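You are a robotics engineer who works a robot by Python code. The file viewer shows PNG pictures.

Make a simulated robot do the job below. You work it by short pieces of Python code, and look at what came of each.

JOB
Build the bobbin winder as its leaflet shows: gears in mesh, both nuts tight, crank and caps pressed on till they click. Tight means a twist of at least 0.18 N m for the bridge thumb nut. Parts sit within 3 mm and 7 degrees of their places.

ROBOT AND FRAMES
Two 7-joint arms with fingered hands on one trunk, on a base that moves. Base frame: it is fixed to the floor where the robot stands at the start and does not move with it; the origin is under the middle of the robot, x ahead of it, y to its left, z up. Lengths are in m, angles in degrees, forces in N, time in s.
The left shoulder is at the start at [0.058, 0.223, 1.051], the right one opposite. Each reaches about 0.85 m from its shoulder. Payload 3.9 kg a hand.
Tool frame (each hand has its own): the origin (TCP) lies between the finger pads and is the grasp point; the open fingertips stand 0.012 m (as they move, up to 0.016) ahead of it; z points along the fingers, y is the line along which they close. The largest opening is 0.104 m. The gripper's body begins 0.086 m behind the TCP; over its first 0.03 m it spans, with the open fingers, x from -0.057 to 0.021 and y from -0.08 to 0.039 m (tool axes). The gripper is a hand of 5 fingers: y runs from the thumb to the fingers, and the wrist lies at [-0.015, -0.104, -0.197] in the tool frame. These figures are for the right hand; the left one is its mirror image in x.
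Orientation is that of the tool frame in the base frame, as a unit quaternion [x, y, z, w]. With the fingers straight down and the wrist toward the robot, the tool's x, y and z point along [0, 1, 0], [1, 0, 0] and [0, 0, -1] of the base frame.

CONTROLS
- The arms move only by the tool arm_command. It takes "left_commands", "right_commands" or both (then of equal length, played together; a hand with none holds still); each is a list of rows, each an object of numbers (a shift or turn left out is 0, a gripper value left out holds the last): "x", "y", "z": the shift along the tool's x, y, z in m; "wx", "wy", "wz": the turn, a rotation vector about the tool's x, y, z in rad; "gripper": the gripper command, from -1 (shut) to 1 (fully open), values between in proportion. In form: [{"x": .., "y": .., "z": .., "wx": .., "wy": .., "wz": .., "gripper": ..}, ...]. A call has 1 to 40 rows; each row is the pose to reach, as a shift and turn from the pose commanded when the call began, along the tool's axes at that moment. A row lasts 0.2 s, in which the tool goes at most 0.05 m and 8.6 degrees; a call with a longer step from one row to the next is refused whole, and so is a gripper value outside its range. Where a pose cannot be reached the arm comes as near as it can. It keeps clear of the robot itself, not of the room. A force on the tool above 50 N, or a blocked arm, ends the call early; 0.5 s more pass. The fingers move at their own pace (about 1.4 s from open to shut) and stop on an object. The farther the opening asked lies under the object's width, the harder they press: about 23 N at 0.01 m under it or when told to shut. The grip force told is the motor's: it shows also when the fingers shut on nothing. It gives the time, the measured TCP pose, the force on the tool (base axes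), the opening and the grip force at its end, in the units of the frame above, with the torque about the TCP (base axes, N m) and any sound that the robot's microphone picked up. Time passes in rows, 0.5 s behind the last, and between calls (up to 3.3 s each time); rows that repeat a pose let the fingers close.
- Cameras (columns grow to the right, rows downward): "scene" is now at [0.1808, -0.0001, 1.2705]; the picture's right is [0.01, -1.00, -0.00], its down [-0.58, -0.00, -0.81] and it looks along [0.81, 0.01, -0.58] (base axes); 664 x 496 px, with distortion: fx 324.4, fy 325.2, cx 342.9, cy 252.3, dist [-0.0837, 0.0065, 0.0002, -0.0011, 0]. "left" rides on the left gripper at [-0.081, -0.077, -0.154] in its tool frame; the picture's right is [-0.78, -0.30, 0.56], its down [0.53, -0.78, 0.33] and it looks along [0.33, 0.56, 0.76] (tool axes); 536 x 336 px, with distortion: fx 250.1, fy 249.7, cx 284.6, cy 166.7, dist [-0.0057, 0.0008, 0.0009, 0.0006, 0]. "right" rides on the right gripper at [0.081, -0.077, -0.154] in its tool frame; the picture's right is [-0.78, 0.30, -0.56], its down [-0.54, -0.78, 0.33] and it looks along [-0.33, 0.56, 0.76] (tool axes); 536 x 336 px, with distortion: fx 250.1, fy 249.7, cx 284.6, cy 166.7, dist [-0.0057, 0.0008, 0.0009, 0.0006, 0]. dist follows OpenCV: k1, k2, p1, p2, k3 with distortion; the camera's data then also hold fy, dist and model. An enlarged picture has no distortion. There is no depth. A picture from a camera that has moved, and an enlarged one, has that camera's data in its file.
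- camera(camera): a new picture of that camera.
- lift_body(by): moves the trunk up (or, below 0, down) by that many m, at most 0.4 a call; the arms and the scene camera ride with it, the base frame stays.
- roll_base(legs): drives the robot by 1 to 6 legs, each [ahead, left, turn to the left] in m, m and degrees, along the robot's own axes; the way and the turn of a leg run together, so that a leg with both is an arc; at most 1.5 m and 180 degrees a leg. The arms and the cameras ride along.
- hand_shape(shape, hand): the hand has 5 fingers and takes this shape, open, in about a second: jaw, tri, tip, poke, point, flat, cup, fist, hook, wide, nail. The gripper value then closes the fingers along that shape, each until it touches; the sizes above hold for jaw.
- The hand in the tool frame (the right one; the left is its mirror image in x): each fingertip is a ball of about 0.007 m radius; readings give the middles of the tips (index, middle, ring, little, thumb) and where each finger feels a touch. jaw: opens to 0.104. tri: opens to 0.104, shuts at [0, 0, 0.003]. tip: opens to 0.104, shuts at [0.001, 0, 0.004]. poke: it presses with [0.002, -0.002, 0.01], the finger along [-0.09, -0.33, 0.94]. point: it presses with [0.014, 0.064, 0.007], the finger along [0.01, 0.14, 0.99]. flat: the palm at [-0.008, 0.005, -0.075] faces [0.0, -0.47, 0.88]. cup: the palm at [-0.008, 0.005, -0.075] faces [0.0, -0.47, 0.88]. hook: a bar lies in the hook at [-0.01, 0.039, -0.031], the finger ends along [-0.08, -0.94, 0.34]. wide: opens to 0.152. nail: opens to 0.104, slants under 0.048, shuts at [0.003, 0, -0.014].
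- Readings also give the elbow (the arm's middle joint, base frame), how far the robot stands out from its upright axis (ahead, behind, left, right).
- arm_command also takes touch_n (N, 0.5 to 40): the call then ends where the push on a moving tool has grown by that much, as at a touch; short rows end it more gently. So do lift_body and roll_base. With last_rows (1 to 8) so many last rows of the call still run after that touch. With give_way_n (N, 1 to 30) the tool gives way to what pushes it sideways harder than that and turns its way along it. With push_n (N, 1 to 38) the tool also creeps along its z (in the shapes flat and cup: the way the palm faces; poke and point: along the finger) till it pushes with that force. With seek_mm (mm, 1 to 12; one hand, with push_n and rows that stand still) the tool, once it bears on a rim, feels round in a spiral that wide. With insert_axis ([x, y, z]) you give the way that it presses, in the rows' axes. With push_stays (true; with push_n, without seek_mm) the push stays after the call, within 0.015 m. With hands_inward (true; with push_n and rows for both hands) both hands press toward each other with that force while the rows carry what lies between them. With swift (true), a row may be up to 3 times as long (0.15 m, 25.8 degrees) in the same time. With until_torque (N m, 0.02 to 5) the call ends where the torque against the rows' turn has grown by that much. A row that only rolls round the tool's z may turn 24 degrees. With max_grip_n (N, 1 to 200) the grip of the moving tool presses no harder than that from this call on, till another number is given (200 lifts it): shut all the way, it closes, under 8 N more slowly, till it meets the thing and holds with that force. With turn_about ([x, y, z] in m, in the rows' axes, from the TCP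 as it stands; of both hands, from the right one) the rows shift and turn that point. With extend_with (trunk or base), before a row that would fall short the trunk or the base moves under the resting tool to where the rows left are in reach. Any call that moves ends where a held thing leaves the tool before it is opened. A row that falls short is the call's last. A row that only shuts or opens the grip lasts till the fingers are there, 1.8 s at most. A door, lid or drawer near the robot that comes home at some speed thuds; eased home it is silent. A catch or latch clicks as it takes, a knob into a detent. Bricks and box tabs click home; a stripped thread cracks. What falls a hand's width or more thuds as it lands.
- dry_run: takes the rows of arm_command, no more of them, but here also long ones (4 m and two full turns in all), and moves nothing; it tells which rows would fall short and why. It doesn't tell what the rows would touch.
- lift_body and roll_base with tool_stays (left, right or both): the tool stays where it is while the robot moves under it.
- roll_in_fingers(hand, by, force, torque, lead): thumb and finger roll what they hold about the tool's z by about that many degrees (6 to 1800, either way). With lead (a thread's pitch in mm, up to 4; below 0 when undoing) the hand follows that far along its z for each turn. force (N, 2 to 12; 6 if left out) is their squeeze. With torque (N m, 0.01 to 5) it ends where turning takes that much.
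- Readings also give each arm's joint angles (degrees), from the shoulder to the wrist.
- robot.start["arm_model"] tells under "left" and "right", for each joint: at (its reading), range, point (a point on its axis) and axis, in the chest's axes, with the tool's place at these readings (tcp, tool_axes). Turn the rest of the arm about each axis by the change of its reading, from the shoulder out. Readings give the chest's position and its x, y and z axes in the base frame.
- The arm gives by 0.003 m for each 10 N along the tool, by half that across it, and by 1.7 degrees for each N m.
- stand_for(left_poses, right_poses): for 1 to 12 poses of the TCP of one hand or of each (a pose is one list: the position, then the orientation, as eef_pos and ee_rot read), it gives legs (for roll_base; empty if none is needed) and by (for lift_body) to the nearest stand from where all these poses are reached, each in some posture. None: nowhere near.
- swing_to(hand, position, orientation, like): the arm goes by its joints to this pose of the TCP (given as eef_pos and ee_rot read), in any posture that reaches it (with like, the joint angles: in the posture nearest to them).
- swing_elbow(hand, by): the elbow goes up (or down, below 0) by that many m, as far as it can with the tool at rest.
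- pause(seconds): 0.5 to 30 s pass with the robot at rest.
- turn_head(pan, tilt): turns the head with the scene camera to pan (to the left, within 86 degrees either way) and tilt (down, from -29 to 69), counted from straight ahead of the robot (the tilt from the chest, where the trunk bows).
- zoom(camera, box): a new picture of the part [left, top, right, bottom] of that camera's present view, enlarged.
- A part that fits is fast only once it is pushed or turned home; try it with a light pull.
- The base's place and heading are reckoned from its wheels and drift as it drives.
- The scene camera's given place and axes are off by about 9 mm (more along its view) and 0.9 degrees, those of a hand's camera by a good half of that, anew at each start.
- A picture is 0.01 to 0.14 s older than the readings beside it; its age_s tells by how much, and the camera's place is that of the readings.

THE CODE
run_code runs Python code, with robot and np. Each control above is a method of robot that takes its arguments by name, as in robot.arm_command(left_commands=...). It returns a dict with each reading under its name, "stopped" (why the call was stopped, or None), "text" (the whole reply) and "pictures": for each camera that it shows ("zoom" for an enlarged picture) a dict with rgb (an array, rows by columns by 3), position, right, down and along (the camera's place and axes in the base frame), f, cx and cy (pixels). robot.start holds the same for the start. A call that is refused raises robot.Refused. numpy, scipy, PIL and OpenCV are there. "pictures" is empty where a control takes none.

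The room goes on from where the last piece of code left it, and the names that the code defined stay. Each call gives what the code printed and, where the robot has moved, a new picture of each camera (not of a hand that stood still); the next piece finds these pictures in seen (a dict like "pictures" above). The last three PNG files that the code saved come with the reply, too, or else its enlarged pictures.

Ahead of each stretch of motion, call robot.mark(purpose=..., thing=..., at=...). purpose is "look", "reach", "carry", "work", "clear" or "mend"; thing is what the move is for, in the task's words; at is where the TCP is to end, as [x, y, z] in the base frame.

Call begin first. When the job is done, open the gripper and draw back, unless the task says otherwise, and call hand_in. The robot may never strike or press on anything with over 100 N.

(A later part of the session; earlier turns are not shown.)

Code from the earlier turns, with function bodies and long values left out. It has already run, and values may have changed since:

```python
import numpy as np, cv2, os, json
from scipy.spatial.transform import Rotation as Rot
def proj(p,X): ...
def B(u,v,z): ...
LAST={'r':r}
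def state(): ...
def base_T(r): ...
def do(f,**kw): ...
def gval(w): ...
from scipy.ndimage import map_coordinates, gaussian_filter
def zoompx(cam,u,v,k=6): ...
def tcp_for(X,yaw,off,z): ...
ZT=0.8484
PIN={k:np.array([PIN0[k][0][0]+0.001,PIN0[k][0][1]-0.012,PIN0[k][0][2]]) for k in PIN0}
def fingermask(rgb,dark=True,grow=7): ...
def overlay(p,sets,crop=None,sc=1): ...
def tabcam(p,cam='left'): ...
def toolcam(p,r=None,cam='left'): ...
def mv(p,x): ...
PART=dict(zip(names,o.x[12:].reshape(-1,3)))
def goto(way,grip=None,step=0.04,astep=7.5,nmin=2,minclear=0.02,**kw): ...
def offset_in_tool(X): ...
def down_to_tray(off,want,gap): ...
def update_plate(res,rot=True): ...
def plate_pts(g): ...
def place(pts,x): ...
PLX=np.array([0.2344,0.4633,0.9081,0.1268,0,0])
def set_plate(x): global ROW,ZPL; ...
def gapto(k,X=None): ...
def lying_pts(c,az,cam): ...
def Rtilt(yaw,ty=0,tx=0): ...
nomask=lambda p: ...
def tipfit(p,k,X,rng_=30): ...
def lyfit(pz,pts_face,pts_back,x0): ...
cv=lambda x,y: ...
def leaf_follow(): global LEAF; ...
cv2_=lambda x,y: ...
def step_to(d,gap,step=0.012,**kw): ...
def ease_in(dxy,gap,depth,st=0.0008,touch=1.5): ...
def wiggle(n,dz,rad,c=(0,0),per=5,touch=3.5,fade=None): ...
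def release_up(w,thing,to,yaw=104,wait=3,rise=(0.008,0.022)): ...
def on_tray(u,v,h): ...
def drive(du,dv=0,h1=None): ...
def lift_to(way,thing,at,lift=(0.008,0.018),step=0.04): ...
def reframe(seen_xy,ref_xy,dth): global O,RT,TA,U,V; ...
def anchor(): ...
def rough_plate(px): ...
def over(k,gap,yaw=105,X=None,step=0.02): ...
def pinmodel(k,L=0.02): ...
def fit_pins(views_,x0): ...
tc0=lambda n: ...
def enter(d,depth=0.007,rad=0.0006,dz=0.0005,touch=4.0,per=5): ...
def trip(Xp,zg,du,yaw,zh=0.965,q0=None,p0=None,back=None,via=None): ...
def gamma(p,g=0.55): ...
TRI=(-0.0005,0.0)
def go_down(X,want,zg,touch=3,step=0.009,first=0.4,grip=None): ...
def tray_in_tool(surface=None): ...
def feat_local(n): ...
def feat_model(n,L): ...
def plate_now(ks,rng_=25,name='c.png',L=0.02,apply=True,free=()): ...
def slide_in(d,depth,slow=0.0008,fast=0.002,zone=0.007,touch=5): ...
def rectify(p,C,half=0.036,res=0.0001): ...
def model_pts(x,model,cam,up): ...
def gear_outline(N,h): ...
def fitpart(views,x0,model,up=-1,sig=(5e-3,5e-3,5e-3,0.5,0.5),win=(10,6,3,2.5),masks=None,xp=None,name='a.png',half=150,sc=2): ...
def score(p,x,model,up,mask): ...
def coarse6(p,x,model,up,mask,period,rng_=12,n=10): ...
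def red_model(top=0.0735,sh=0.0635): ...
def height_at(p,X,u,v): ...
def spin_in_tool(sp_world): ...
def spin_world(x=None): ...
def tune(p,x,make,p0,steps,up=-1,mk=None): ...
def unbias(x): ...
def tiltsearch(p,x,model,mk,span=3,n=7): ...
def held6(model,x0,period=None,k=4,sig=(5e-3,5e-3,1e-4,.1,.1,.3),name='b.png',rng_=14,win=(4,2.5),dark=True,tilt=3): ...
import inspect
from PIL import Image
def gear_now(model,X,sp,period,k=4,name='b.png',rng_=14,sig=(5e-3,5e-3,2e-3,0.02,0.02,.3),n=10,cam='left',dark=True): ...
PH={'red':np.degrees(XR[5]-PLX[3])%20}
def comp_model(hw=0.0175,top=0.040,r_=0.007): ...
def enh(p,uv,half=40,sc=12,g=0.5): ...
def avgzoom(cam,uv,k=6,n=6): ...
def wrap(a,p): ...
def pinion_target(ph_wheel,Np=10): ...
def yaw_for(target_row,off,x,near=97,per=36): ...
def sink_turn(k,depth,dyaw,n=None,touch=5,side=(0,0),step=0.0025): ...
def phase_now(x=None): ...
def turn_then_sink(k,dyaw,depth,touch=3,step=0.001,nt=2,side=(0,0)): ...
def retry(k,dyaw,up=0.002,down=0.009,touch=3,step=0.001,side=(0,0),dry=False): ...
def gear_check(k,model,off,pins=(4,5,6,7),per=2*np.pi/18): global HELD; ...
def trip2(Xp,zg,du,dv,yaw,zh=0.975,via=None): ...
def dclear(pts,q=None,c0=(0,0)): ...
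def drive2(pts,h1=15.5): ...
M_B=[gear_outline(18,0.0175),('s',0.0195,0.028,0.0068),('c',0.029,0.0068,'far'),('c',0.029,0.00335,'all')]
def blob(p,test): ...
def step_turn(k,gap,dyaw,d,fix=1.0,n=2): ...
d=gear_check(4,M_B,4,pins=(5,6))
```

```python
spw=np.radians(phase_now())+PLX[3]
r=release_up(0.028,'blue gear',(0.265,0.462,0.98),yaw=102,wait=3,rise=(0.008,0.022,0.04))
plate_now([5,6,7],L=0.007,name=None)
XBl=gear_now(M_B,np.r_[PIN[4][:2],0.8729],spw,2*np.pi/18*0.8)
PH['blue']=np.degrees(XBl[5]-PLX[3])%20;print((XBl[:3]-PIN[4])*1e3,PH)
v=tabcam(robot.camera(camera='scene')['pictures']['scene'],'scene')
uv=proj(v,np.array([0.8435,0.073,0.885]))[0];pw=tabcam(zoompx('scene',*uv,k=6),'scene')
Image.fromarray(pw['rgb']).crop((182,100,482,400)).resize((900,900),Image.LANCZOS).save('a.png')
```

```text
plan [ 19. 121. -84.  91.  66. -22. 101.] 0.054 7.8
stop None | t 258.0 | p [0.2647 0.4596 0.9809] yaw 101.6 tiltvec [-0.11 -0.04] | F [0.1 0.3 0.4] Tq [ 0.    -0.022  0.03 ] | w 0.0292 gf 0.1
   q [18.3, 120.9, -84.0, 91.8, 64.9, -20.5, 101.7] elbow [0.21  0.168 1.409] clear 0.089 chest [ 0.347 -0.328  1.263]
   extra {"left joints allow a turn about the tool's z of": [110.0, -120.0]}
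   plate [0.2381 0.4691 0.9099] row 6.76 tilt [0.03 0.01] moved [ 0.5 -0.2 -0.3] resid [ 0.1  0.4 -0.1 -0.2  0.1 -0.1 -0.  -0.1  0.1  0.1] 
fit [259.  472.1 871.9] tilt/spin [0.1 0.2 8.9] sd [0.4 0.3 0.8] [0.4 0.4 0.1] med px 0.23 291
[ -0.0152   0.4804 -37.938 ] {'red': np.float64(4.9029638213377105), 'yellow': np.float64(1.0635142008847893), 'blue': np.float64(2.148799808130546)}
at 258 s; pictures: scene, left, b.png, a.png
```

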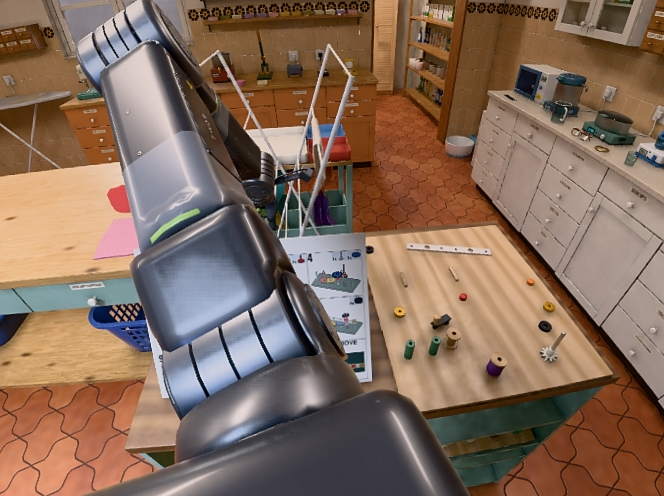

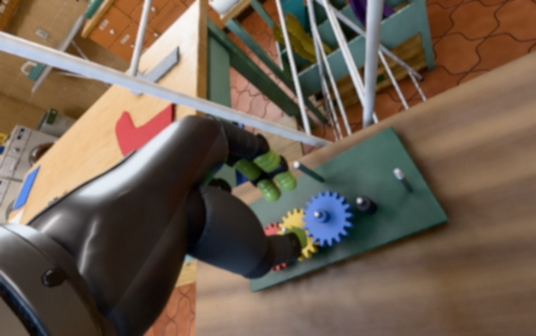

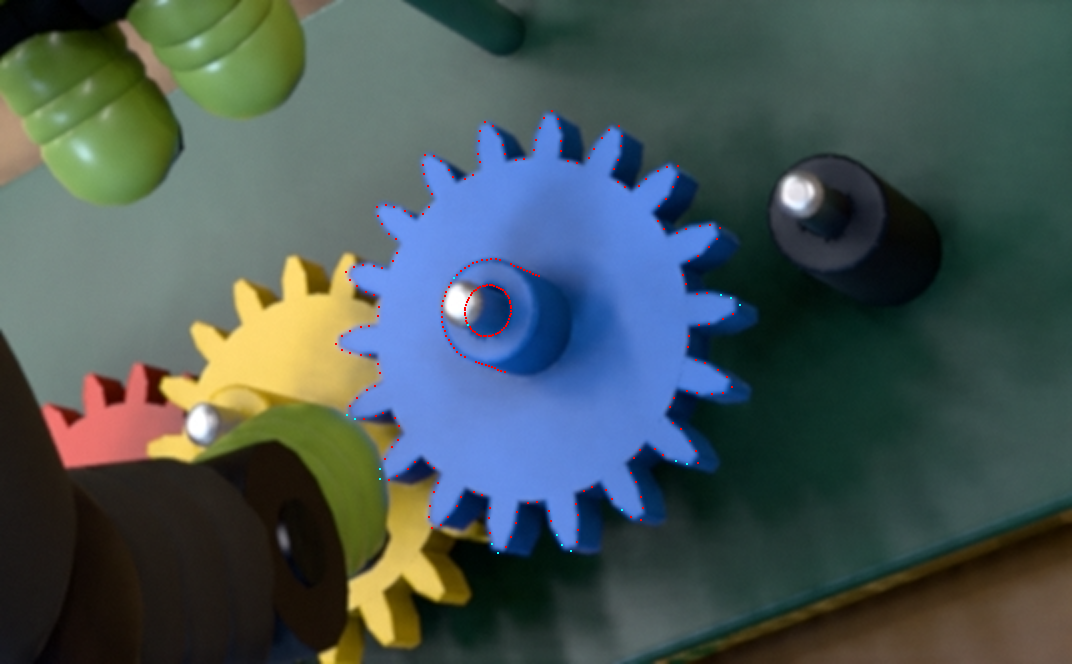

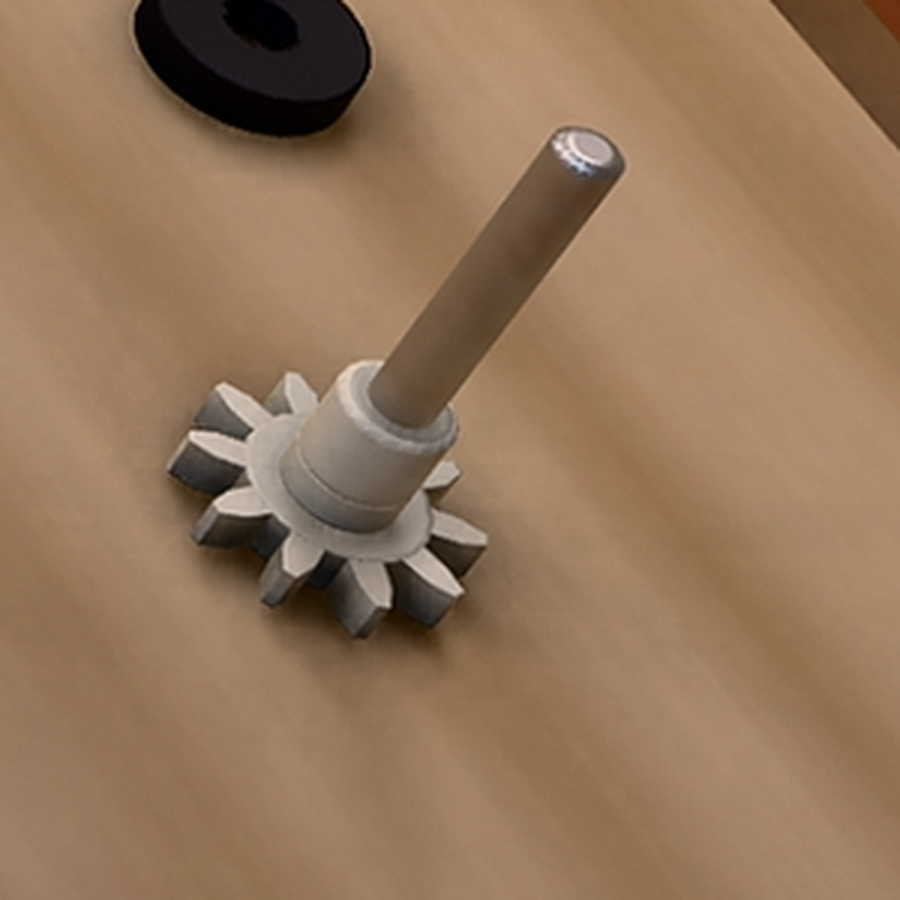

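```python
def white_model(hc=0.027,top=0.091): return [gear_outline(10,0.008),('s',0.013,hc-0.001,0.007),('c',hc-0.0005,0.007,'far'),('s',hc+0.006,top-0.002,0.004),('c',top-0.001,0.004,'far')]
M_W=white_model();mk=nomask(pw)
x0=coarse6(pw,np.r_[0.8435,0.073,ZT,0,0,0.],M_W[:1],1,mk,2*np.pi/10,30,12)
xw=fitpart([pw],x0,M_W[:1]+M_W[3:4],up=1,sig=(.01,.01,1e-5,1e-4,1e-4,.3),win=(3,2),half=110,sc=4,name=None,masks=[mk])
print(tune(pw,xw,white_model,(0.027,0.091),(0.001,0.001),up=1))
Image.fromarray(overlay(pw,[model_pts(xw,M_W,pw['position'],1)[0]],crop=(xw[:3]+[0,0,0.04],110),sc=4)).save('a.png')
for du,dv in ((0.25,0),(0.30,0),(0.30,-0.06),(0.36,-0.1),(0.45,-0.15)):
    print(dclear([(du,dv)]))
    for yaw in (60,80): trip2(PART['white'],0.875,du,dv,yaw,zh=0.985,via=(0.76,0.3,0.99))
```

```text
fit [851.4  79.1 848.4] tilt/spin [-0.  -0.   2.4] sd [0.1 0.1 0. ] [0.  0.  0.4] med px 0.24 227
[0.028 0.086]
0.089
du 0.25 dv 0.00 yaw 60 rows 20 q [ 14.  63. -50. 132.  12. -95. 104.] elbow [0.55 0.19 1.11] clear 0.033 margin 12 dq 9.1 back [ 17. 121. -83.  92.  64. -20. 103.]
du 0.25 dv 0.00 yaw 80 rows 20 q [  20.   56.  -52.  128.   17. -110.  119.] elbow [0.58 0.17 1.08] clear 0.047 margin 5 dq 9.8 back [ 17. 121. -83.  92.  64. -20. 103.]
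0.089
du 0.30 dv 0.00 yaw 60 rows 19 q [ 11.  72. -56. 139.  10. -91. 113.] elbow [0.58 0.2  1.15] clear 0.062 margin 5 dq 10.0 back [ 17. 121. -83.  92.  64. -20. 103.]
du 0.30 dv 0.00 yaw 80 rows 19 q [  15.   64.  -55.  136.   16. -108.  125.] elbow [0.6  0.19 1.11] clear 0.08 margin 7 dq 12.0 back [ 17. 121. -83.  92.  64. -20. 103.]
0.054
du 0.30 dv -0.06 yaw 60 rows 18 q [  8.  82. -52. 133.  15. -77. 113.] elbow [0.56 0.16 1.21] clear 0.095 margin 11 dq 7.3 back [ 18. 121. -84.  92.  64. -21. 103.]
du 0.30 dv -0.06 yaw 80 rows 18 q [  9.  73. -46. 131.  20. -96. 122.] elbow [0.58 0.14 1.16] clear 0.087 margin 13 dq 10.4 back [ 18. 121. -84.  92.  64. -21. 103.]
0.04
du 0.36 dv -0.10 yaw 60 rows 16 q [ 20.  97. -75. 134.   8. -63. 124.] elbow [0.6  0.11 1.28] clear 0.131 margin 10 dq 6.8 back [ 19. 121. -84.  92.  64. -21. 102.]
du 0.36 dv -0.10 yaw 80 rows 16 q [ 10.  90. -60. 133.  20. -79. 133.] elbow [0.61 0.12 1.25] clear 0.132 margin 11 dq 7.5 back [ 18. 121. -84.  92.  64. -21. 102.]
0.031
du 0.45 dv -0.15 yaw 60 rows 16 q [  61.  114. -121.  129.   -1.  -44.  116.] elbow [0.59 0.02 1.31] clear 0.196 margin 15 dq 8.5 back [ 20. 121. -84.  92.  64. -22. 101.]
du 0.45 dv -0.15 yaw 80 rows 14 q [ 34. 106. -97. 131.   8. -60. 139.] elbow [0.65 0.05 1.32] clear 0.204 margin 13 dq 8.9 back [ 19. 121. -84.  92.  64. -21. 102.]
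at 258 s; pictures: a.png
```

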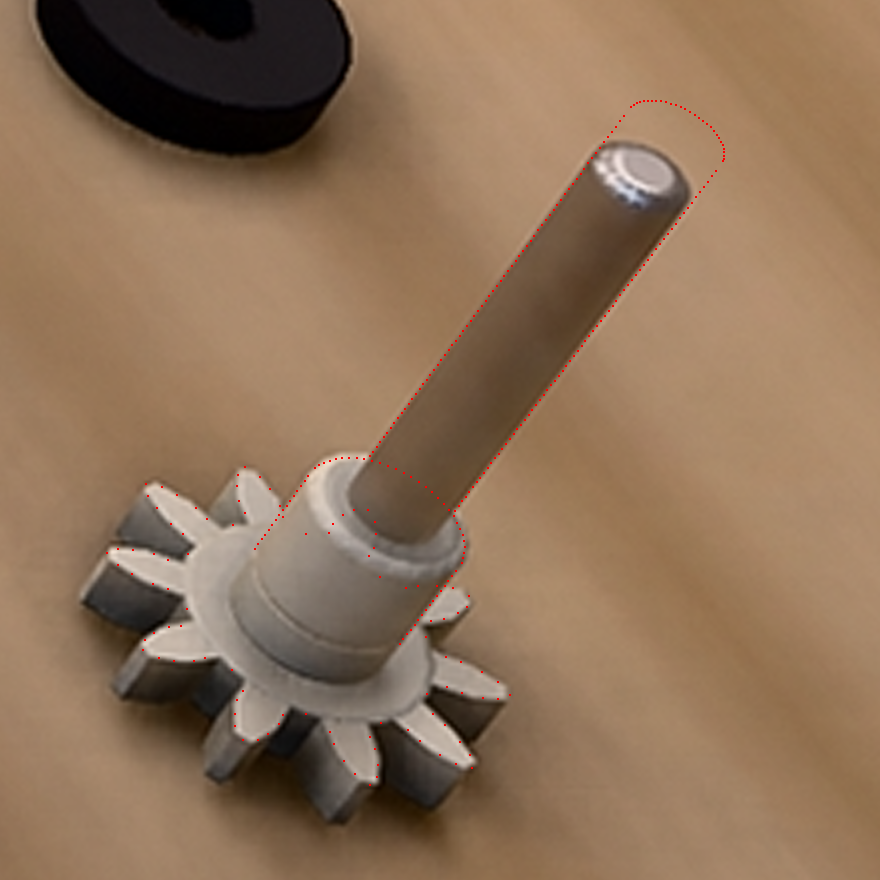

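```python
M_W=white_model(0.028,0.0855)
robot.mark(purpose='reach',thing='white pinion with spindle',at=list(B(0.8435,0.073,0.965)))
r=drive2([(0.80,-0.45)])
r=goto([((0.80,0.17,0.985),88),(tcp_for((0.845,0.074,0),80,TRI,0.968),80)],grip=gval(0.032))
vv=tabcam(robot.camera(camera='left')['pictures']['left']);print(proj(vv,np.array([0.845,0.074,ZT+0.008])))
Image.fromarray(vv['rgb']).resize((1072,672),Image.LANCZOS).save('now.png')
```

```text
stop None | t 260.9 | p [0.6761 0.3279 0.9784] yaw 102.3 tiltvec [ 0.15 -0.07] | F [-0.4  0.4 -0.5] Tq [ 0.023 -0.044 -0.02 ] | w 0.0292 gf 0.1
   q [18.3, 120.9, -84.1, 91.6, 65.0, -20.3, 101.6] elbow [0.628 0.037 1.407] clear 0.155 chest [ 0.768 -0.458  1.265]
   base [ 0.7992 -0.4522 15.8548] min clear 0.034
   plan: rows 10 q [ 30. 116. -75. 143.  27. -64. 128.] clear 0.167 max dq 7.3
stop None | t 263.8 | p [0.8459 0.0728 0.9664] yaw 80.1 tiltvec [-0.11 -0.02] | F [0.1 0.  0.7] Tq [ 0.018 -0.013 -0.03 ] | w 0.0325 gf 0.1
   q [31.3, 116.4, -76.7, 143.1, 27.4, -63.6, 126.8] elbow [0.609 0.04  1.375] clear 0.296 chest [ 0.772 -0.46   1.263]
   extra {"left joints allow a turn about the tool's z of": [360.0, -70.0]}
[[339.5091 230.246 ]]
at 264 s; pictures: scene, right, left, now.png
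```

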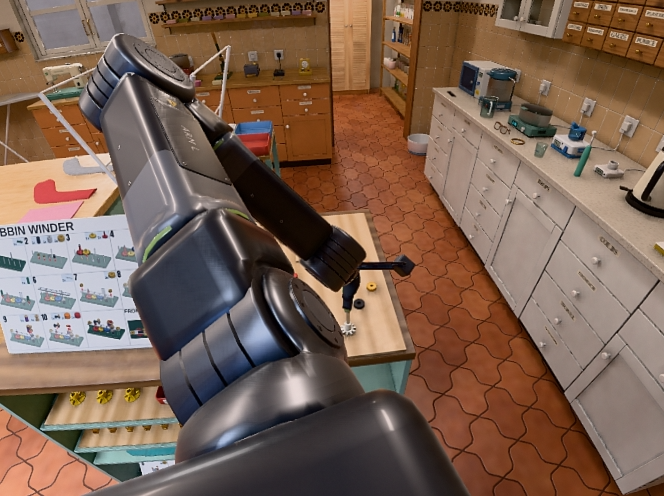

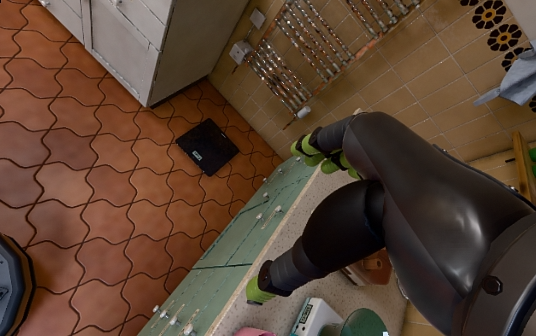

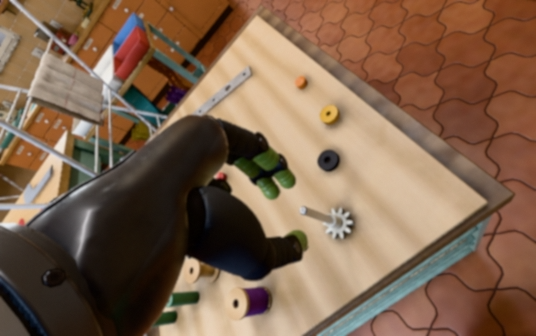

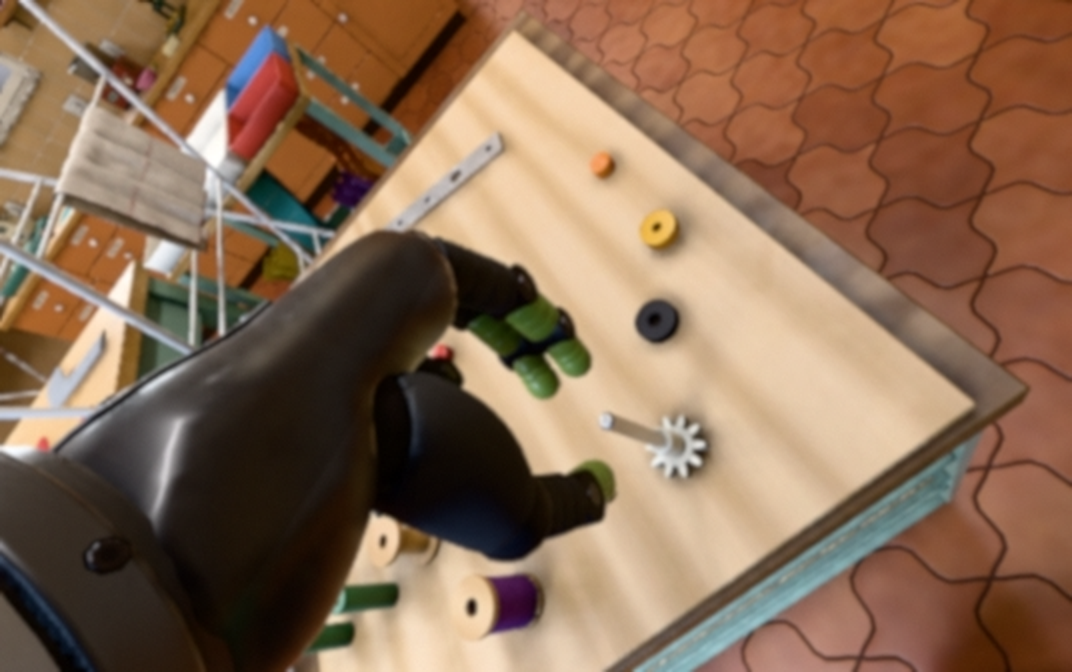

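```python
X=on_tray(339,223,0.008)
XW=gear_now(M_W,X,np.radians(2.4),2*np.pi/10,k=6,rng_=16,n=12,sig=(5e-3,5e-3,1e-3,1e-3,1e-3,.3),dark=False)
print(offset_in_tool(XW[:3]))
```

```text
fit [847.1  82.9 846.6] tilt/spin [0.  0.  2.3] sd [0.2 0.2 0.5] [0.1 0.  0.2] med px 0.14 294
[0.0001 0.009  0.1213]
at 264 s; pictures: b.png
```

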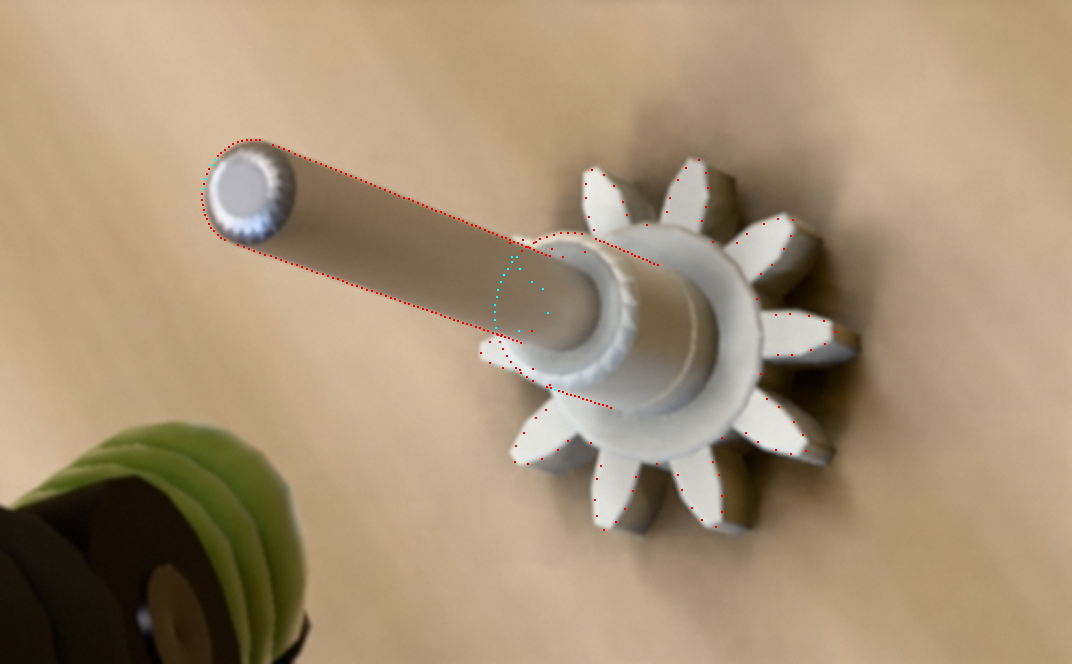

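```python
X=XW[:3].copy();WANT=(-0.0005,-0.0003)
robot.mark(purpose='reach',thing='white pinion with spindle',at=list(B(X[0],X[1],0.8735)))
r=go_down(X,WANT,0.8735,touch=3,first=0.17,step=0.008)
ZS=[];zt=tray_in_tool()
off=offset_in_tool(X);print(off,zt)
M_W2=[gear_outline(10,0.008),('s',0.013,0.027,0.007),('s',0.034,0.055,0.004)]
H0=held6(M_W2,np.r_[off[:2],zt,0,0,spin_in_tool(XW[5])],period=None,tilt=0,rng_=20,sig=(5e-3,5e-3,1e-3,.02,.02,.3),k=5)
```

```text
stop None | t 268.1 | p [0.8446 0.0829 0.8743] yaw 80.1 tiltvec [-0.11 -0.02] | F [-0.1  0.4 -0.4] Tq [-0.018 -0.009 -0.01 ] | w 0.0325 gf 0.1
   q [27.4, 101.4, -86.0, 131.5, 12.9, -64.0, 136.4] elbow [0.645 0.072 1.306] clear 0.245 chest [ 0.772 -0.459  1.263]
   extra {"left joints allow a turn about the tool's z of": [70.0, -70.0]}
[-0.0019  0.0005  0.0286] 0.026351941645015753
fit [-2.4 -0.5 26.2] tilt/spin [ -0.5   0.1 167.8] sd [0.4 0.4 0.7] [0.4 0.4 0.2] med px 0.42 162
at 268 s; pictures: scene, left, b.png
```

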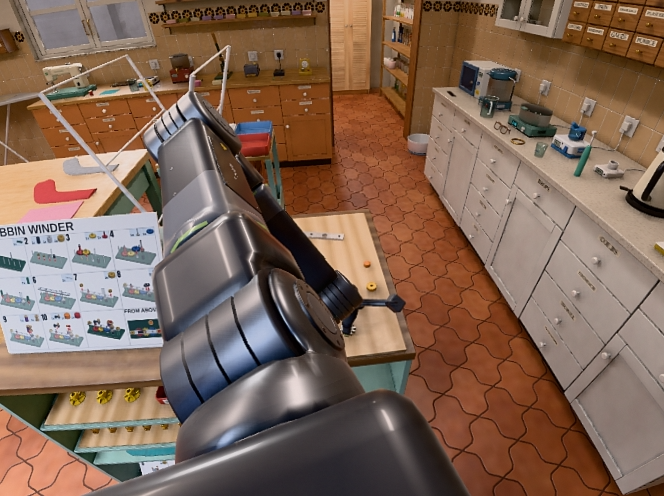

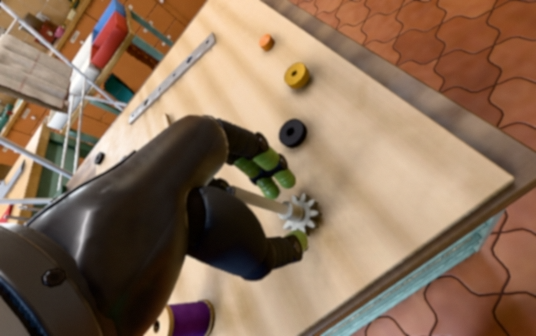

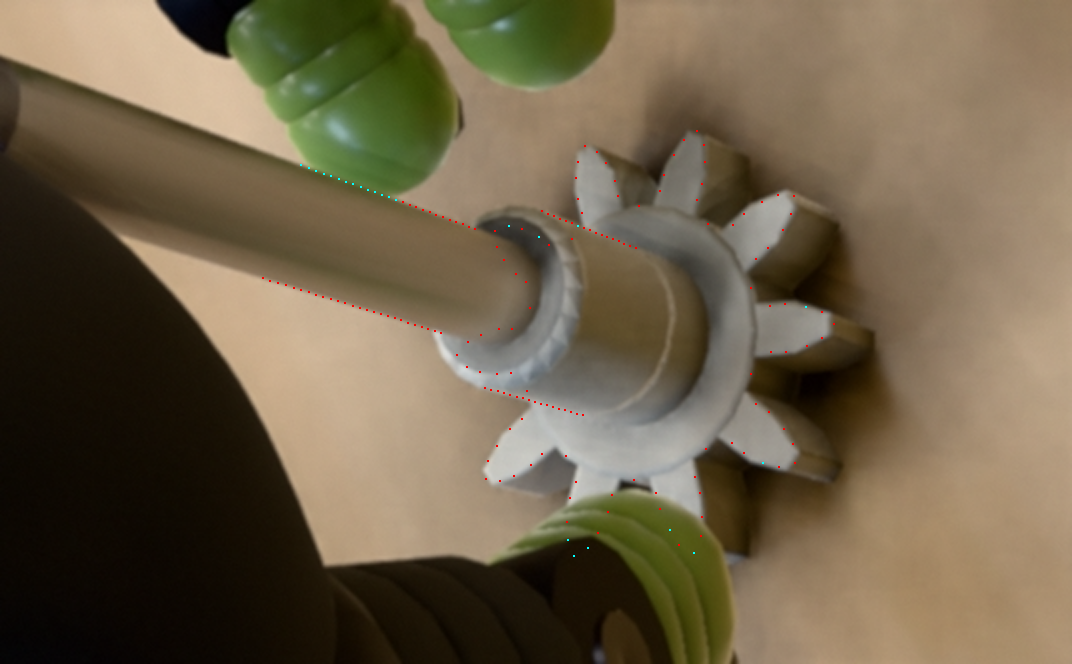

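```python
row={'x':-0.0019,'y':-0.0002,'z':0.0015}
r=do('arm_command',left_commands=[dict(row),dict(row,gripper=-1)],max_grip_n=12)
H1=H0.copy();H1[:3]-=[row['x'],row['y'],row['z']]
M_W2=[gear_outline(10,0.008),('s',0.034,0.064,0.004)]
H1=held6(M_W2,H1,period=2*np.pi/10*0.6,tilt=4,rng_=16,sig=(5e-3,5e-3,5e-4,.1,.1,.3),k=5)
print(state()['left_fingertips'])
```

```text
stop None | t 269.8 | p [0.8468 0.0811 0.872 ] yaw 80.1 tiltvec [-0.11 -0.02] | F [ 0.1 -0.   0.3] Tq [-0.004 -0.013 -0.03 ] | w 0.0083 gf 8.3
   q [27.5, 100.9, -85.9, 131.3, 13.1, -64.4, 136.3] elbow [0.647 0.075 1.303] clear 0.244 chest [ 0.772 -0.46   1.263]
   extra {'left_touch': [[-0.0046, 0.0028, 0.0054], None, None, None, [0.0016, -0.0082, 0.0025]], "left joints allow a turn about the tool's z of": [70.0, -70.0]}
fit [-0.3 -2.  24.6] tilt/spin [ -0.4  -0.7 167.6] sd [0.3 0.3 0.5] [0.5 0.6 0.3] med px 0.37 104
[[-0.0096, 0.0073, 0.0041], [0.0083, 0.0092, 0.0038], [0.025, -0.0076, -0.0549], [0.0365, -0.0078, -0.0622], [0.0003, -0.0162, 0.0037]]
at 270 s; pictures: scene, left, b.png
```

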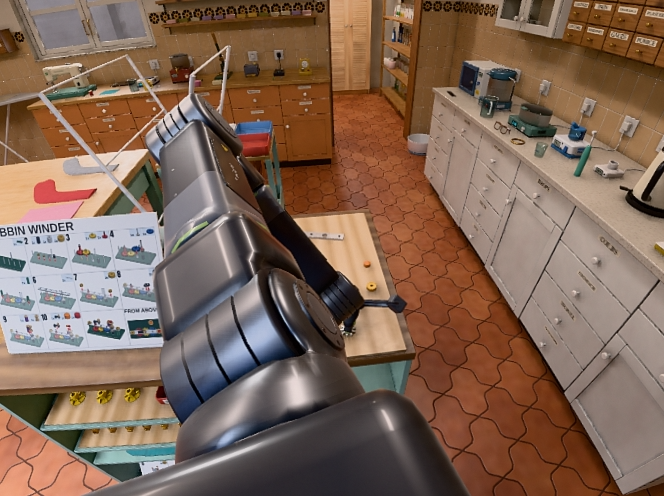

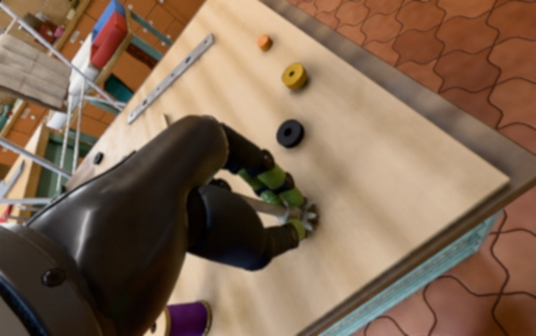

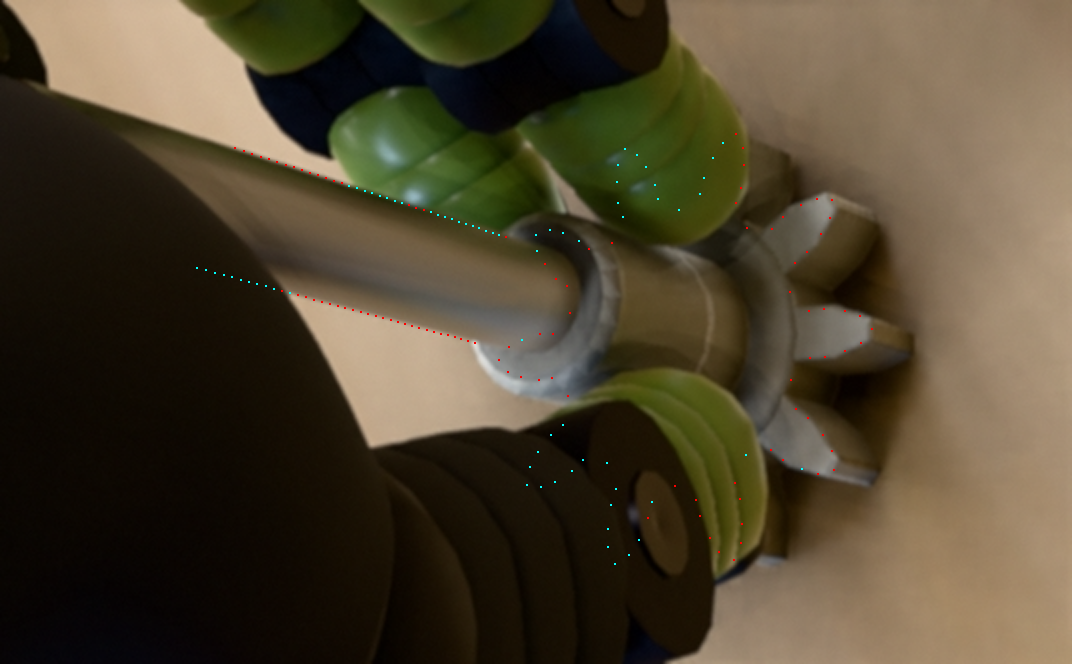

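```python
u,v,h=base_T(state())
r=lift_to([((0.845,0.09,0.935),81),((0.80,0.19,0.975),90),((u-0.115,v+0.785,0.985),102)],'white pinion with spindle',(PIN[5][0],PIN[5][1],0.907))
SW=(5e-3,5e-3,5e-4,.1,.1,.3)
HELD=held6(M_W2,H1,period=2*np.pi/10*0.6,tilt=5,rng_=16,sig=SW,k=5,name=None)
assert r['left_gripper_width']>0.002
r=drive2([(0.415,-0.322)])
HELD=held6(M_W2,HELD,period=2*np.pi/10*0.6,tilt=5,rng_=16,sig=SW,k=5)
vv=tabcam(robot.camera(camera='left')['pictures']['left'])
print({k:proj(vv,PIN[k])[0].round(0) for k in PIN})
Image.fromarray(vv['rgb']).resize((1072,672),Image.LANCZOS).save('now.png')
```

```text
plan [ 20. 121. -83.  91.  68. -22.  97.] 0.166 6.9
stop None | t 273.5 | p [0.6866 0.3345 0.9841] yaw 101.5 tiltvec [-0.08  0.22] | F [-0.9  0.1  0. ] Tq [-0.014  0.027  0.02 ] | w 0.0089 gf 8.2
   q [18.8, 120.5, -82.5, 90.5, 67.9, -21.6, 97.6] elbow [0.63  0.037 1.406] clear 0.167 chest [ 0.771 -0.458  1.263]
   extra {'left_touch': [[-0.0021, 0.0035, 0.0031], [0.0072, 0.0067, 0.0033], None, None, [0.0007, -0.0071, 0.0028]], "left joints allow a turn about the tool's z of": [110.0, -110.0]}
fit [-3.2 -4.2 24.7] tilt/spin [  2.5  -2.5 165.3] sd [0.3 0.3 0.5] [0.6 0.6 0.3] med px 0.69 103
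stop None | t 276.7 | p [0.3052 0.4614 0.9855] yaw 101.5 tiltvec [-0.08  0.22] | F [-0.5 -0.1 -0.8] Tq [-0.036  0.004  0.02 ] | w 0.0066 gf 8.6
   q [18.9, 120.6, -82.3, 90.7, 68.0, -22.0, 97.8] elbow [0.242 0.165 1.404] clear 0.093 chest [ 0.384 -0.332  1.263]
   extra {'left_touch': [[-0.0031, 0.0034, 0.0026], [0.0062, 0.0049, 0.0036], None, None, [0.0016, -0.0071, 0.0033]]}
   base [ 0.4124 -0.3272 15.4548] min clear 0.047
fit [-3.4 -4.5 24.8] tilt/spin [  2.8  -4.4 164.6] sd [0.3 0.3 0.5] [0.5 0.6 0.3] med px 0.67 93
{1: array([200., 264.]), 2: array([241., 254.]), 3: array([257., 241.]), 4: array([286., 228.]), 5: array([326., 215.]), 6: array([355., 191.]), 7: array([270., 180.])}
at 277 s; pictures: scene, right, left, b.png, now.png
```

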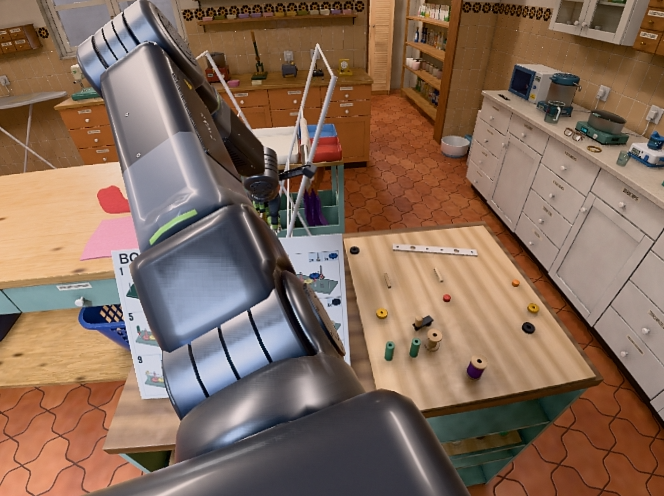

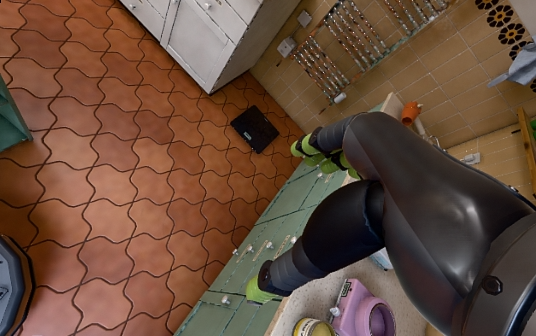

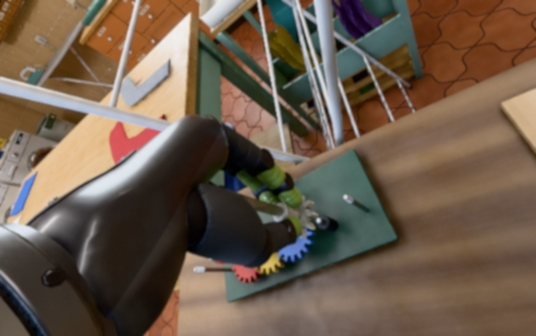

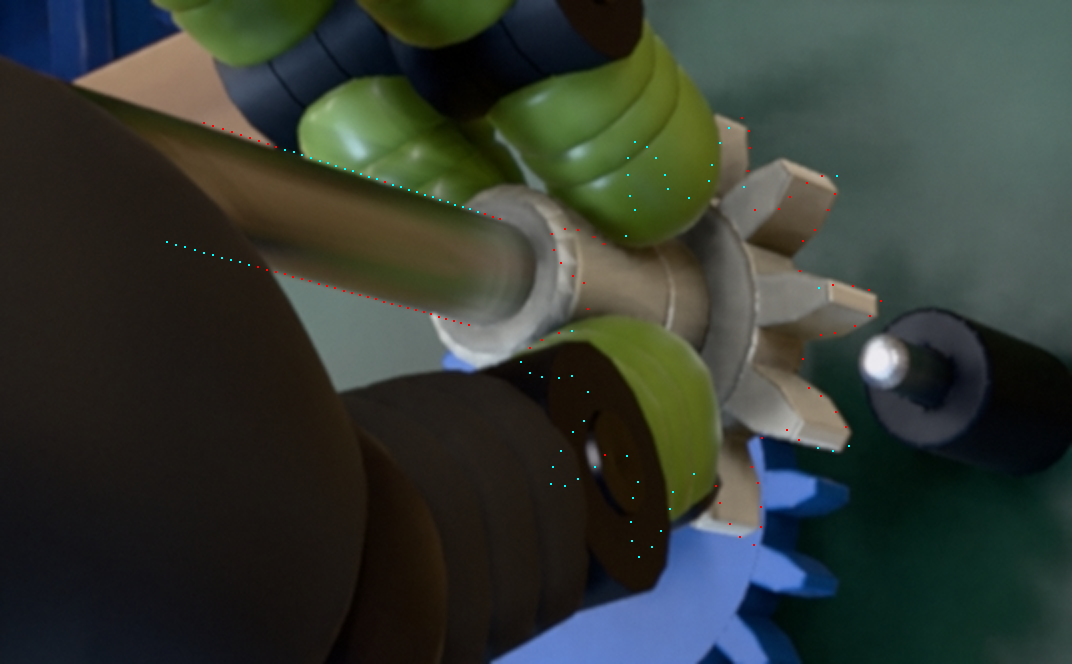

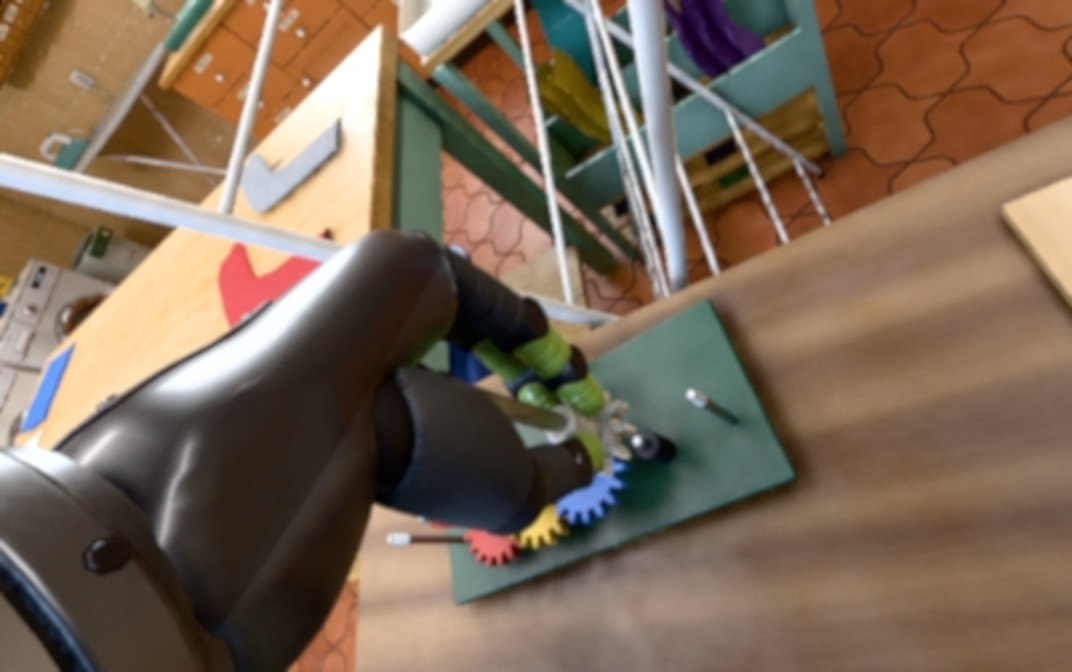

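```python
def white_vis(spin,span=58):
    cam=np.array([-0.081,-0.077]);a0=np.arctan2(cam[1],cam[0])-spin;P=[];D=[]
    g=gear_outline(10,0.008);ang=np.arctan2(g[1][:,1],g[1][:,0]);k=np.abs(wrap(ang-a0,2*np.pi))<np.radians(span);P+=list(g[1][k]);D+=list(g[2][k])
    for i in range(10):
        a=2*np.pi*i/10
        if abs(wrap(a-a0,2*np.pi))<np.radians(span):
            R_=Rot.from_rotvec([0,0,a]).as_matrix()
            for y in(-0.0003,0,0.0003): P.append(R_@[0.018,y,0]);D.append(R_@[0,1.,0]);P.append(R_@[0.018,y,0.008]);D.append(R_@[0,1.,0])
            for h in(0.002,0.004,0.006):
                for y in(-0.00065,0.00065): P.append(R_@[0.018,y,h]);D.append(np.array([0,0,1.]))
    for h,r_,sp in((0.008,0.01125,40),(0.008,0.007,35),(0.012,0.007,35),(0.0272,0.007,40),(0.028,0.004,60)):
        for a in a0+np.radians(np.linspace(-sp,sp,12)): P.append([r_*np.cos(a),r_*np.sin(a),h]);D.append([-np.sin(a),np.cos(a),0])
    return [('p',np.array(P),np.array(D)),('s',0.032,0.056,0.004)]
from scipy.optimize import minimize
def edge_img(p,s=1.2):
    im=np.sqrt(np.stack([gaussian_filter(p['rgb'][:,:,i].astype(float),s) for i in range(3)],2)+8);return np.gradient(im,axis=(0,1))
def escore(p,G,x,model,up,mk,cap=0.3):
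    P3,Q3=model_pts(x,model,p['position'],up);P=proj(p,P3);t=proj(p,Q3)-P;N=np.stack([t[:,1],-t[:,0]],1);N/=np.linalg.norm(N,axis=1)[:,None]
    f=lambda A:np.stack([map_coordinates(A[:,:,i],[P[:,1],P[:,0]],order=1,mode='nearest') for i in range(3)],1)
    gy,gx=f(G[0]),f(G[1]);gn=np.linalg.norm(gx*N[:,:1]+gy*N[:,1:],axis=1);gt=np.linalg.norm(-gx*N[:,1:]+gy*N[:,:1],axis=1)
    ok=1-map_coordinates(mk.astype(float),[P[:,1],P[:,0]],order=1,mode='nearest')
    return (np.tanh(np.maximum(gn-gt,0)/cap)*ok).mean()
def search6(p,x0,model,up,mk,sd=(1.5e-3,1.5e-3,3e-4,0.04,0.04,0.08),n=400,top=5,prior=None,seed=0):
    rs=np.random.RandomState(seed);sd=np.array(sd);x0=np.array(x0,float);G2=edge_img(p,2.5);G1=edge_img(p,1.0)
    prior=sd*3 if prior is None else np.array(prior)
    c=[x0]+[x0+rs.randn(len(x0))*sd for i in range(n)];c.sort(key=lambda x:-escore(p,G2,x,model,up,mk,0.15));res=[]
    for x in c[:top]:
        for G,cap,st in((G2,0.15,0.25),(G1,0.3,0.08)):
            o=minimize(lambda y:-escore(p,G,x+y*sd,model,up,mk,cap)+0.01*(((x+y*sd-x0)/prior)**2).sum(),np.zeros(len(x0)),method='Nelder-Mead',options=dict(initial_simplex=np.vstack([np.zeros(len(x0)),np.eye(len(x0))*st]),maxfev=250,xatol=0.01,fatol=1e-4));x=x+o.x*sd
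        res.append((o.fun,x))
    res.sort(key=lambda a:a[0]);print('   search',[round(-a[0],3) for a in res]);return res[0][1]
def held_s(model,x0,k=5,name='b.png',dark=True,sig=(5e-3,5e-3,5e-4,.1,.1,.3),center=None,**kw):
    v=toolcam(robot.camera(camera='left')['pictures']['left']);x0=np.array(x0,float);uv=proj(v,model_pts(x0,model,v['position'],-1)[0]);u,w=(uv.min(0)+uv.max(0))/2 if center is None else center
    p=toolcam(zoompx('left',u,w,k));mk=fingermask(p['rgb'],dark,grow=3);LAST['held']=p
    x=search6(p,x0,model,-1,mk,**kw)
    return fitpart([p],x,model,sig=sig,win=(2.5,2),half=None,sc=2,name=name,masks=[mk],xp=np.r_[x[:2],x0[2],x[3:]])
import time;t0=time.time()
HELD=held_s(white_vis(np.radians(165)),np.r_[0.0,-0.001,0.0247,0.02,-0.04,np.radians(165)],k=6);print(time.time()-t0)
```

```text
   search [np.float64(0.6), np.float64(0.598), np.float64(0.582), np.float64(0.538), np.float64(0.459)]
fit [ 1.  -0.3 24.7] tilt/spin [ -0.5  -1.1 166.1] sd [0.2 0.2 0.4] [0.3 0.3 0.4] med px 0.32 141
3.7213001251220703
at 277 s; pictures: b.png
```

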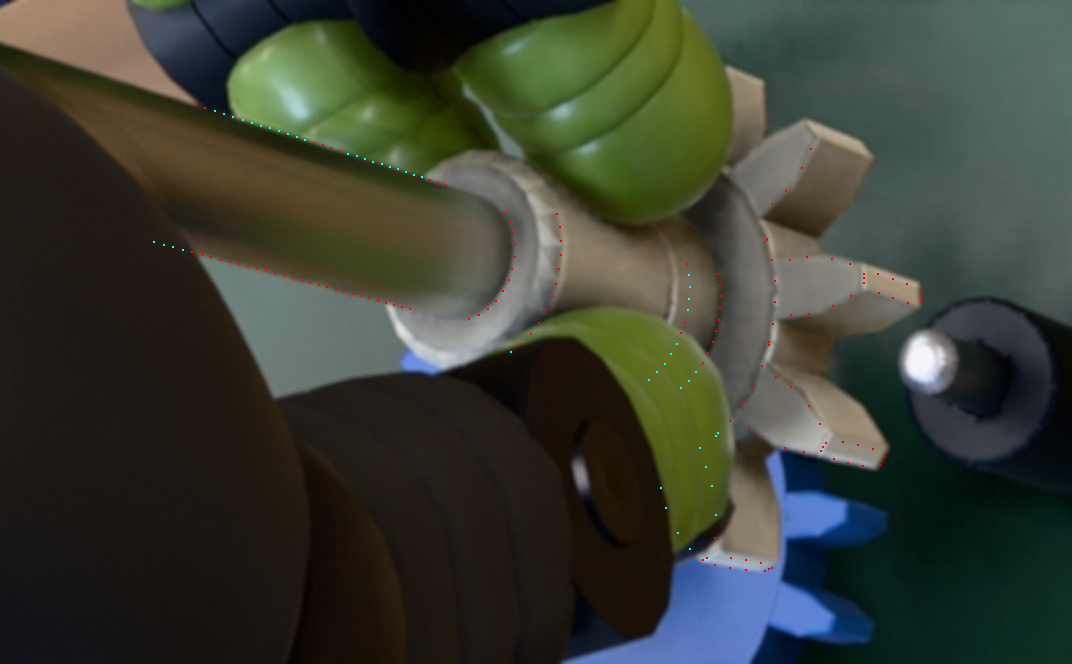

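```python
src=inspect.getsource(white_vis).replace("a0=np.arctan2(cam[1],cam[0])-spin","a0=np.radians(205)-spin").replace("(0.012,0.007,35)","(0.0138,0.007,30)").replace("span=58","span=54");exec(src)
M_WV=white_vis(HELD[5])
rough_plate({1:(194,269),5:(319,220),6:(346,197)})
plate_now([1,5,6],L=0.007);anchor()
tg=pinion_target(PH['blue']);yw=yaw_for(tg,0,HELD,near=100);print(tg,yw)
robot.mark(purpose='carry',thing='white pinion with spindle',at=list(B(PIN[5][0],PIN[5][1],0.907)))
r=over(5,0.009,yaw=yw)
HELD=held_s(M_WV,HELD,k=6,sd=(7e-4,7e-4,2e-4,0.02,0.02,0.06))
Image.fromarray(robot.camera(camera='left')['pictures']['left']['rgb']).resize((1072,672),Image.LANCZOS).save('now.png')
```

```text
rough [0.2277 0.4661] 7.035376126051539
   plate [0.2281 0.4657 0.9099] row 7.34 tilt [ 0.01 -0.  ] moved [ 0.3 -0.5 -0. ] resid [-0.2 -0.1  0.5  0.1 -0.3  0.  -0.1  0.5  0.1 -0. ] 
   reframed: base [ 0.416  -0.3258 14.9138] tcp [0.3163 0.4638 0.9855]
14.132160345365008 96.98095854802101
   plan: rows 6 q [ 20. 112. -88.  82.  63. -16.  99.] clear 0.078 max dq 2.0
stop None | t 278.3 | p [0.3018 0.4761 0.9266] yaw 97.0 tiltvec [-0.38 -0.72] | F [0.  0.1 0.2] Tq [0.009 0.005 0.02 ] | w 0.0066 gf 8.3
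   q [21.2, 112.0, -89.4, 82.4, 61.2, -15.3, 100.0] elbow [0.258 0.185 1.358] clear 0.076 chest [ 0.388 -0.331  1.263]
   extra {'left_touch': [[-0.0024, 0.0033, 0.0036], [0.0068, 0.0054, 0.0028], None, None, [0.0017, -0.0066, 0.0031]], "left joints allow a turn about the tool's z of": [90.0, -100.0]}
   search [np.float64(0.685), np.float64(0.683), np.float64(0.645), np.float64(0.608), np.float64(0.591)]
fit [ 1.1 -0.5 24.6] tilt/spin [ -0.5  -0.8 165.5] sd [0.2 0.2 0.4] [0.3 0.3 0.5] med px 0.43 152
at 278 s; pictures: scene, left, c.png, b.png, now.png
```

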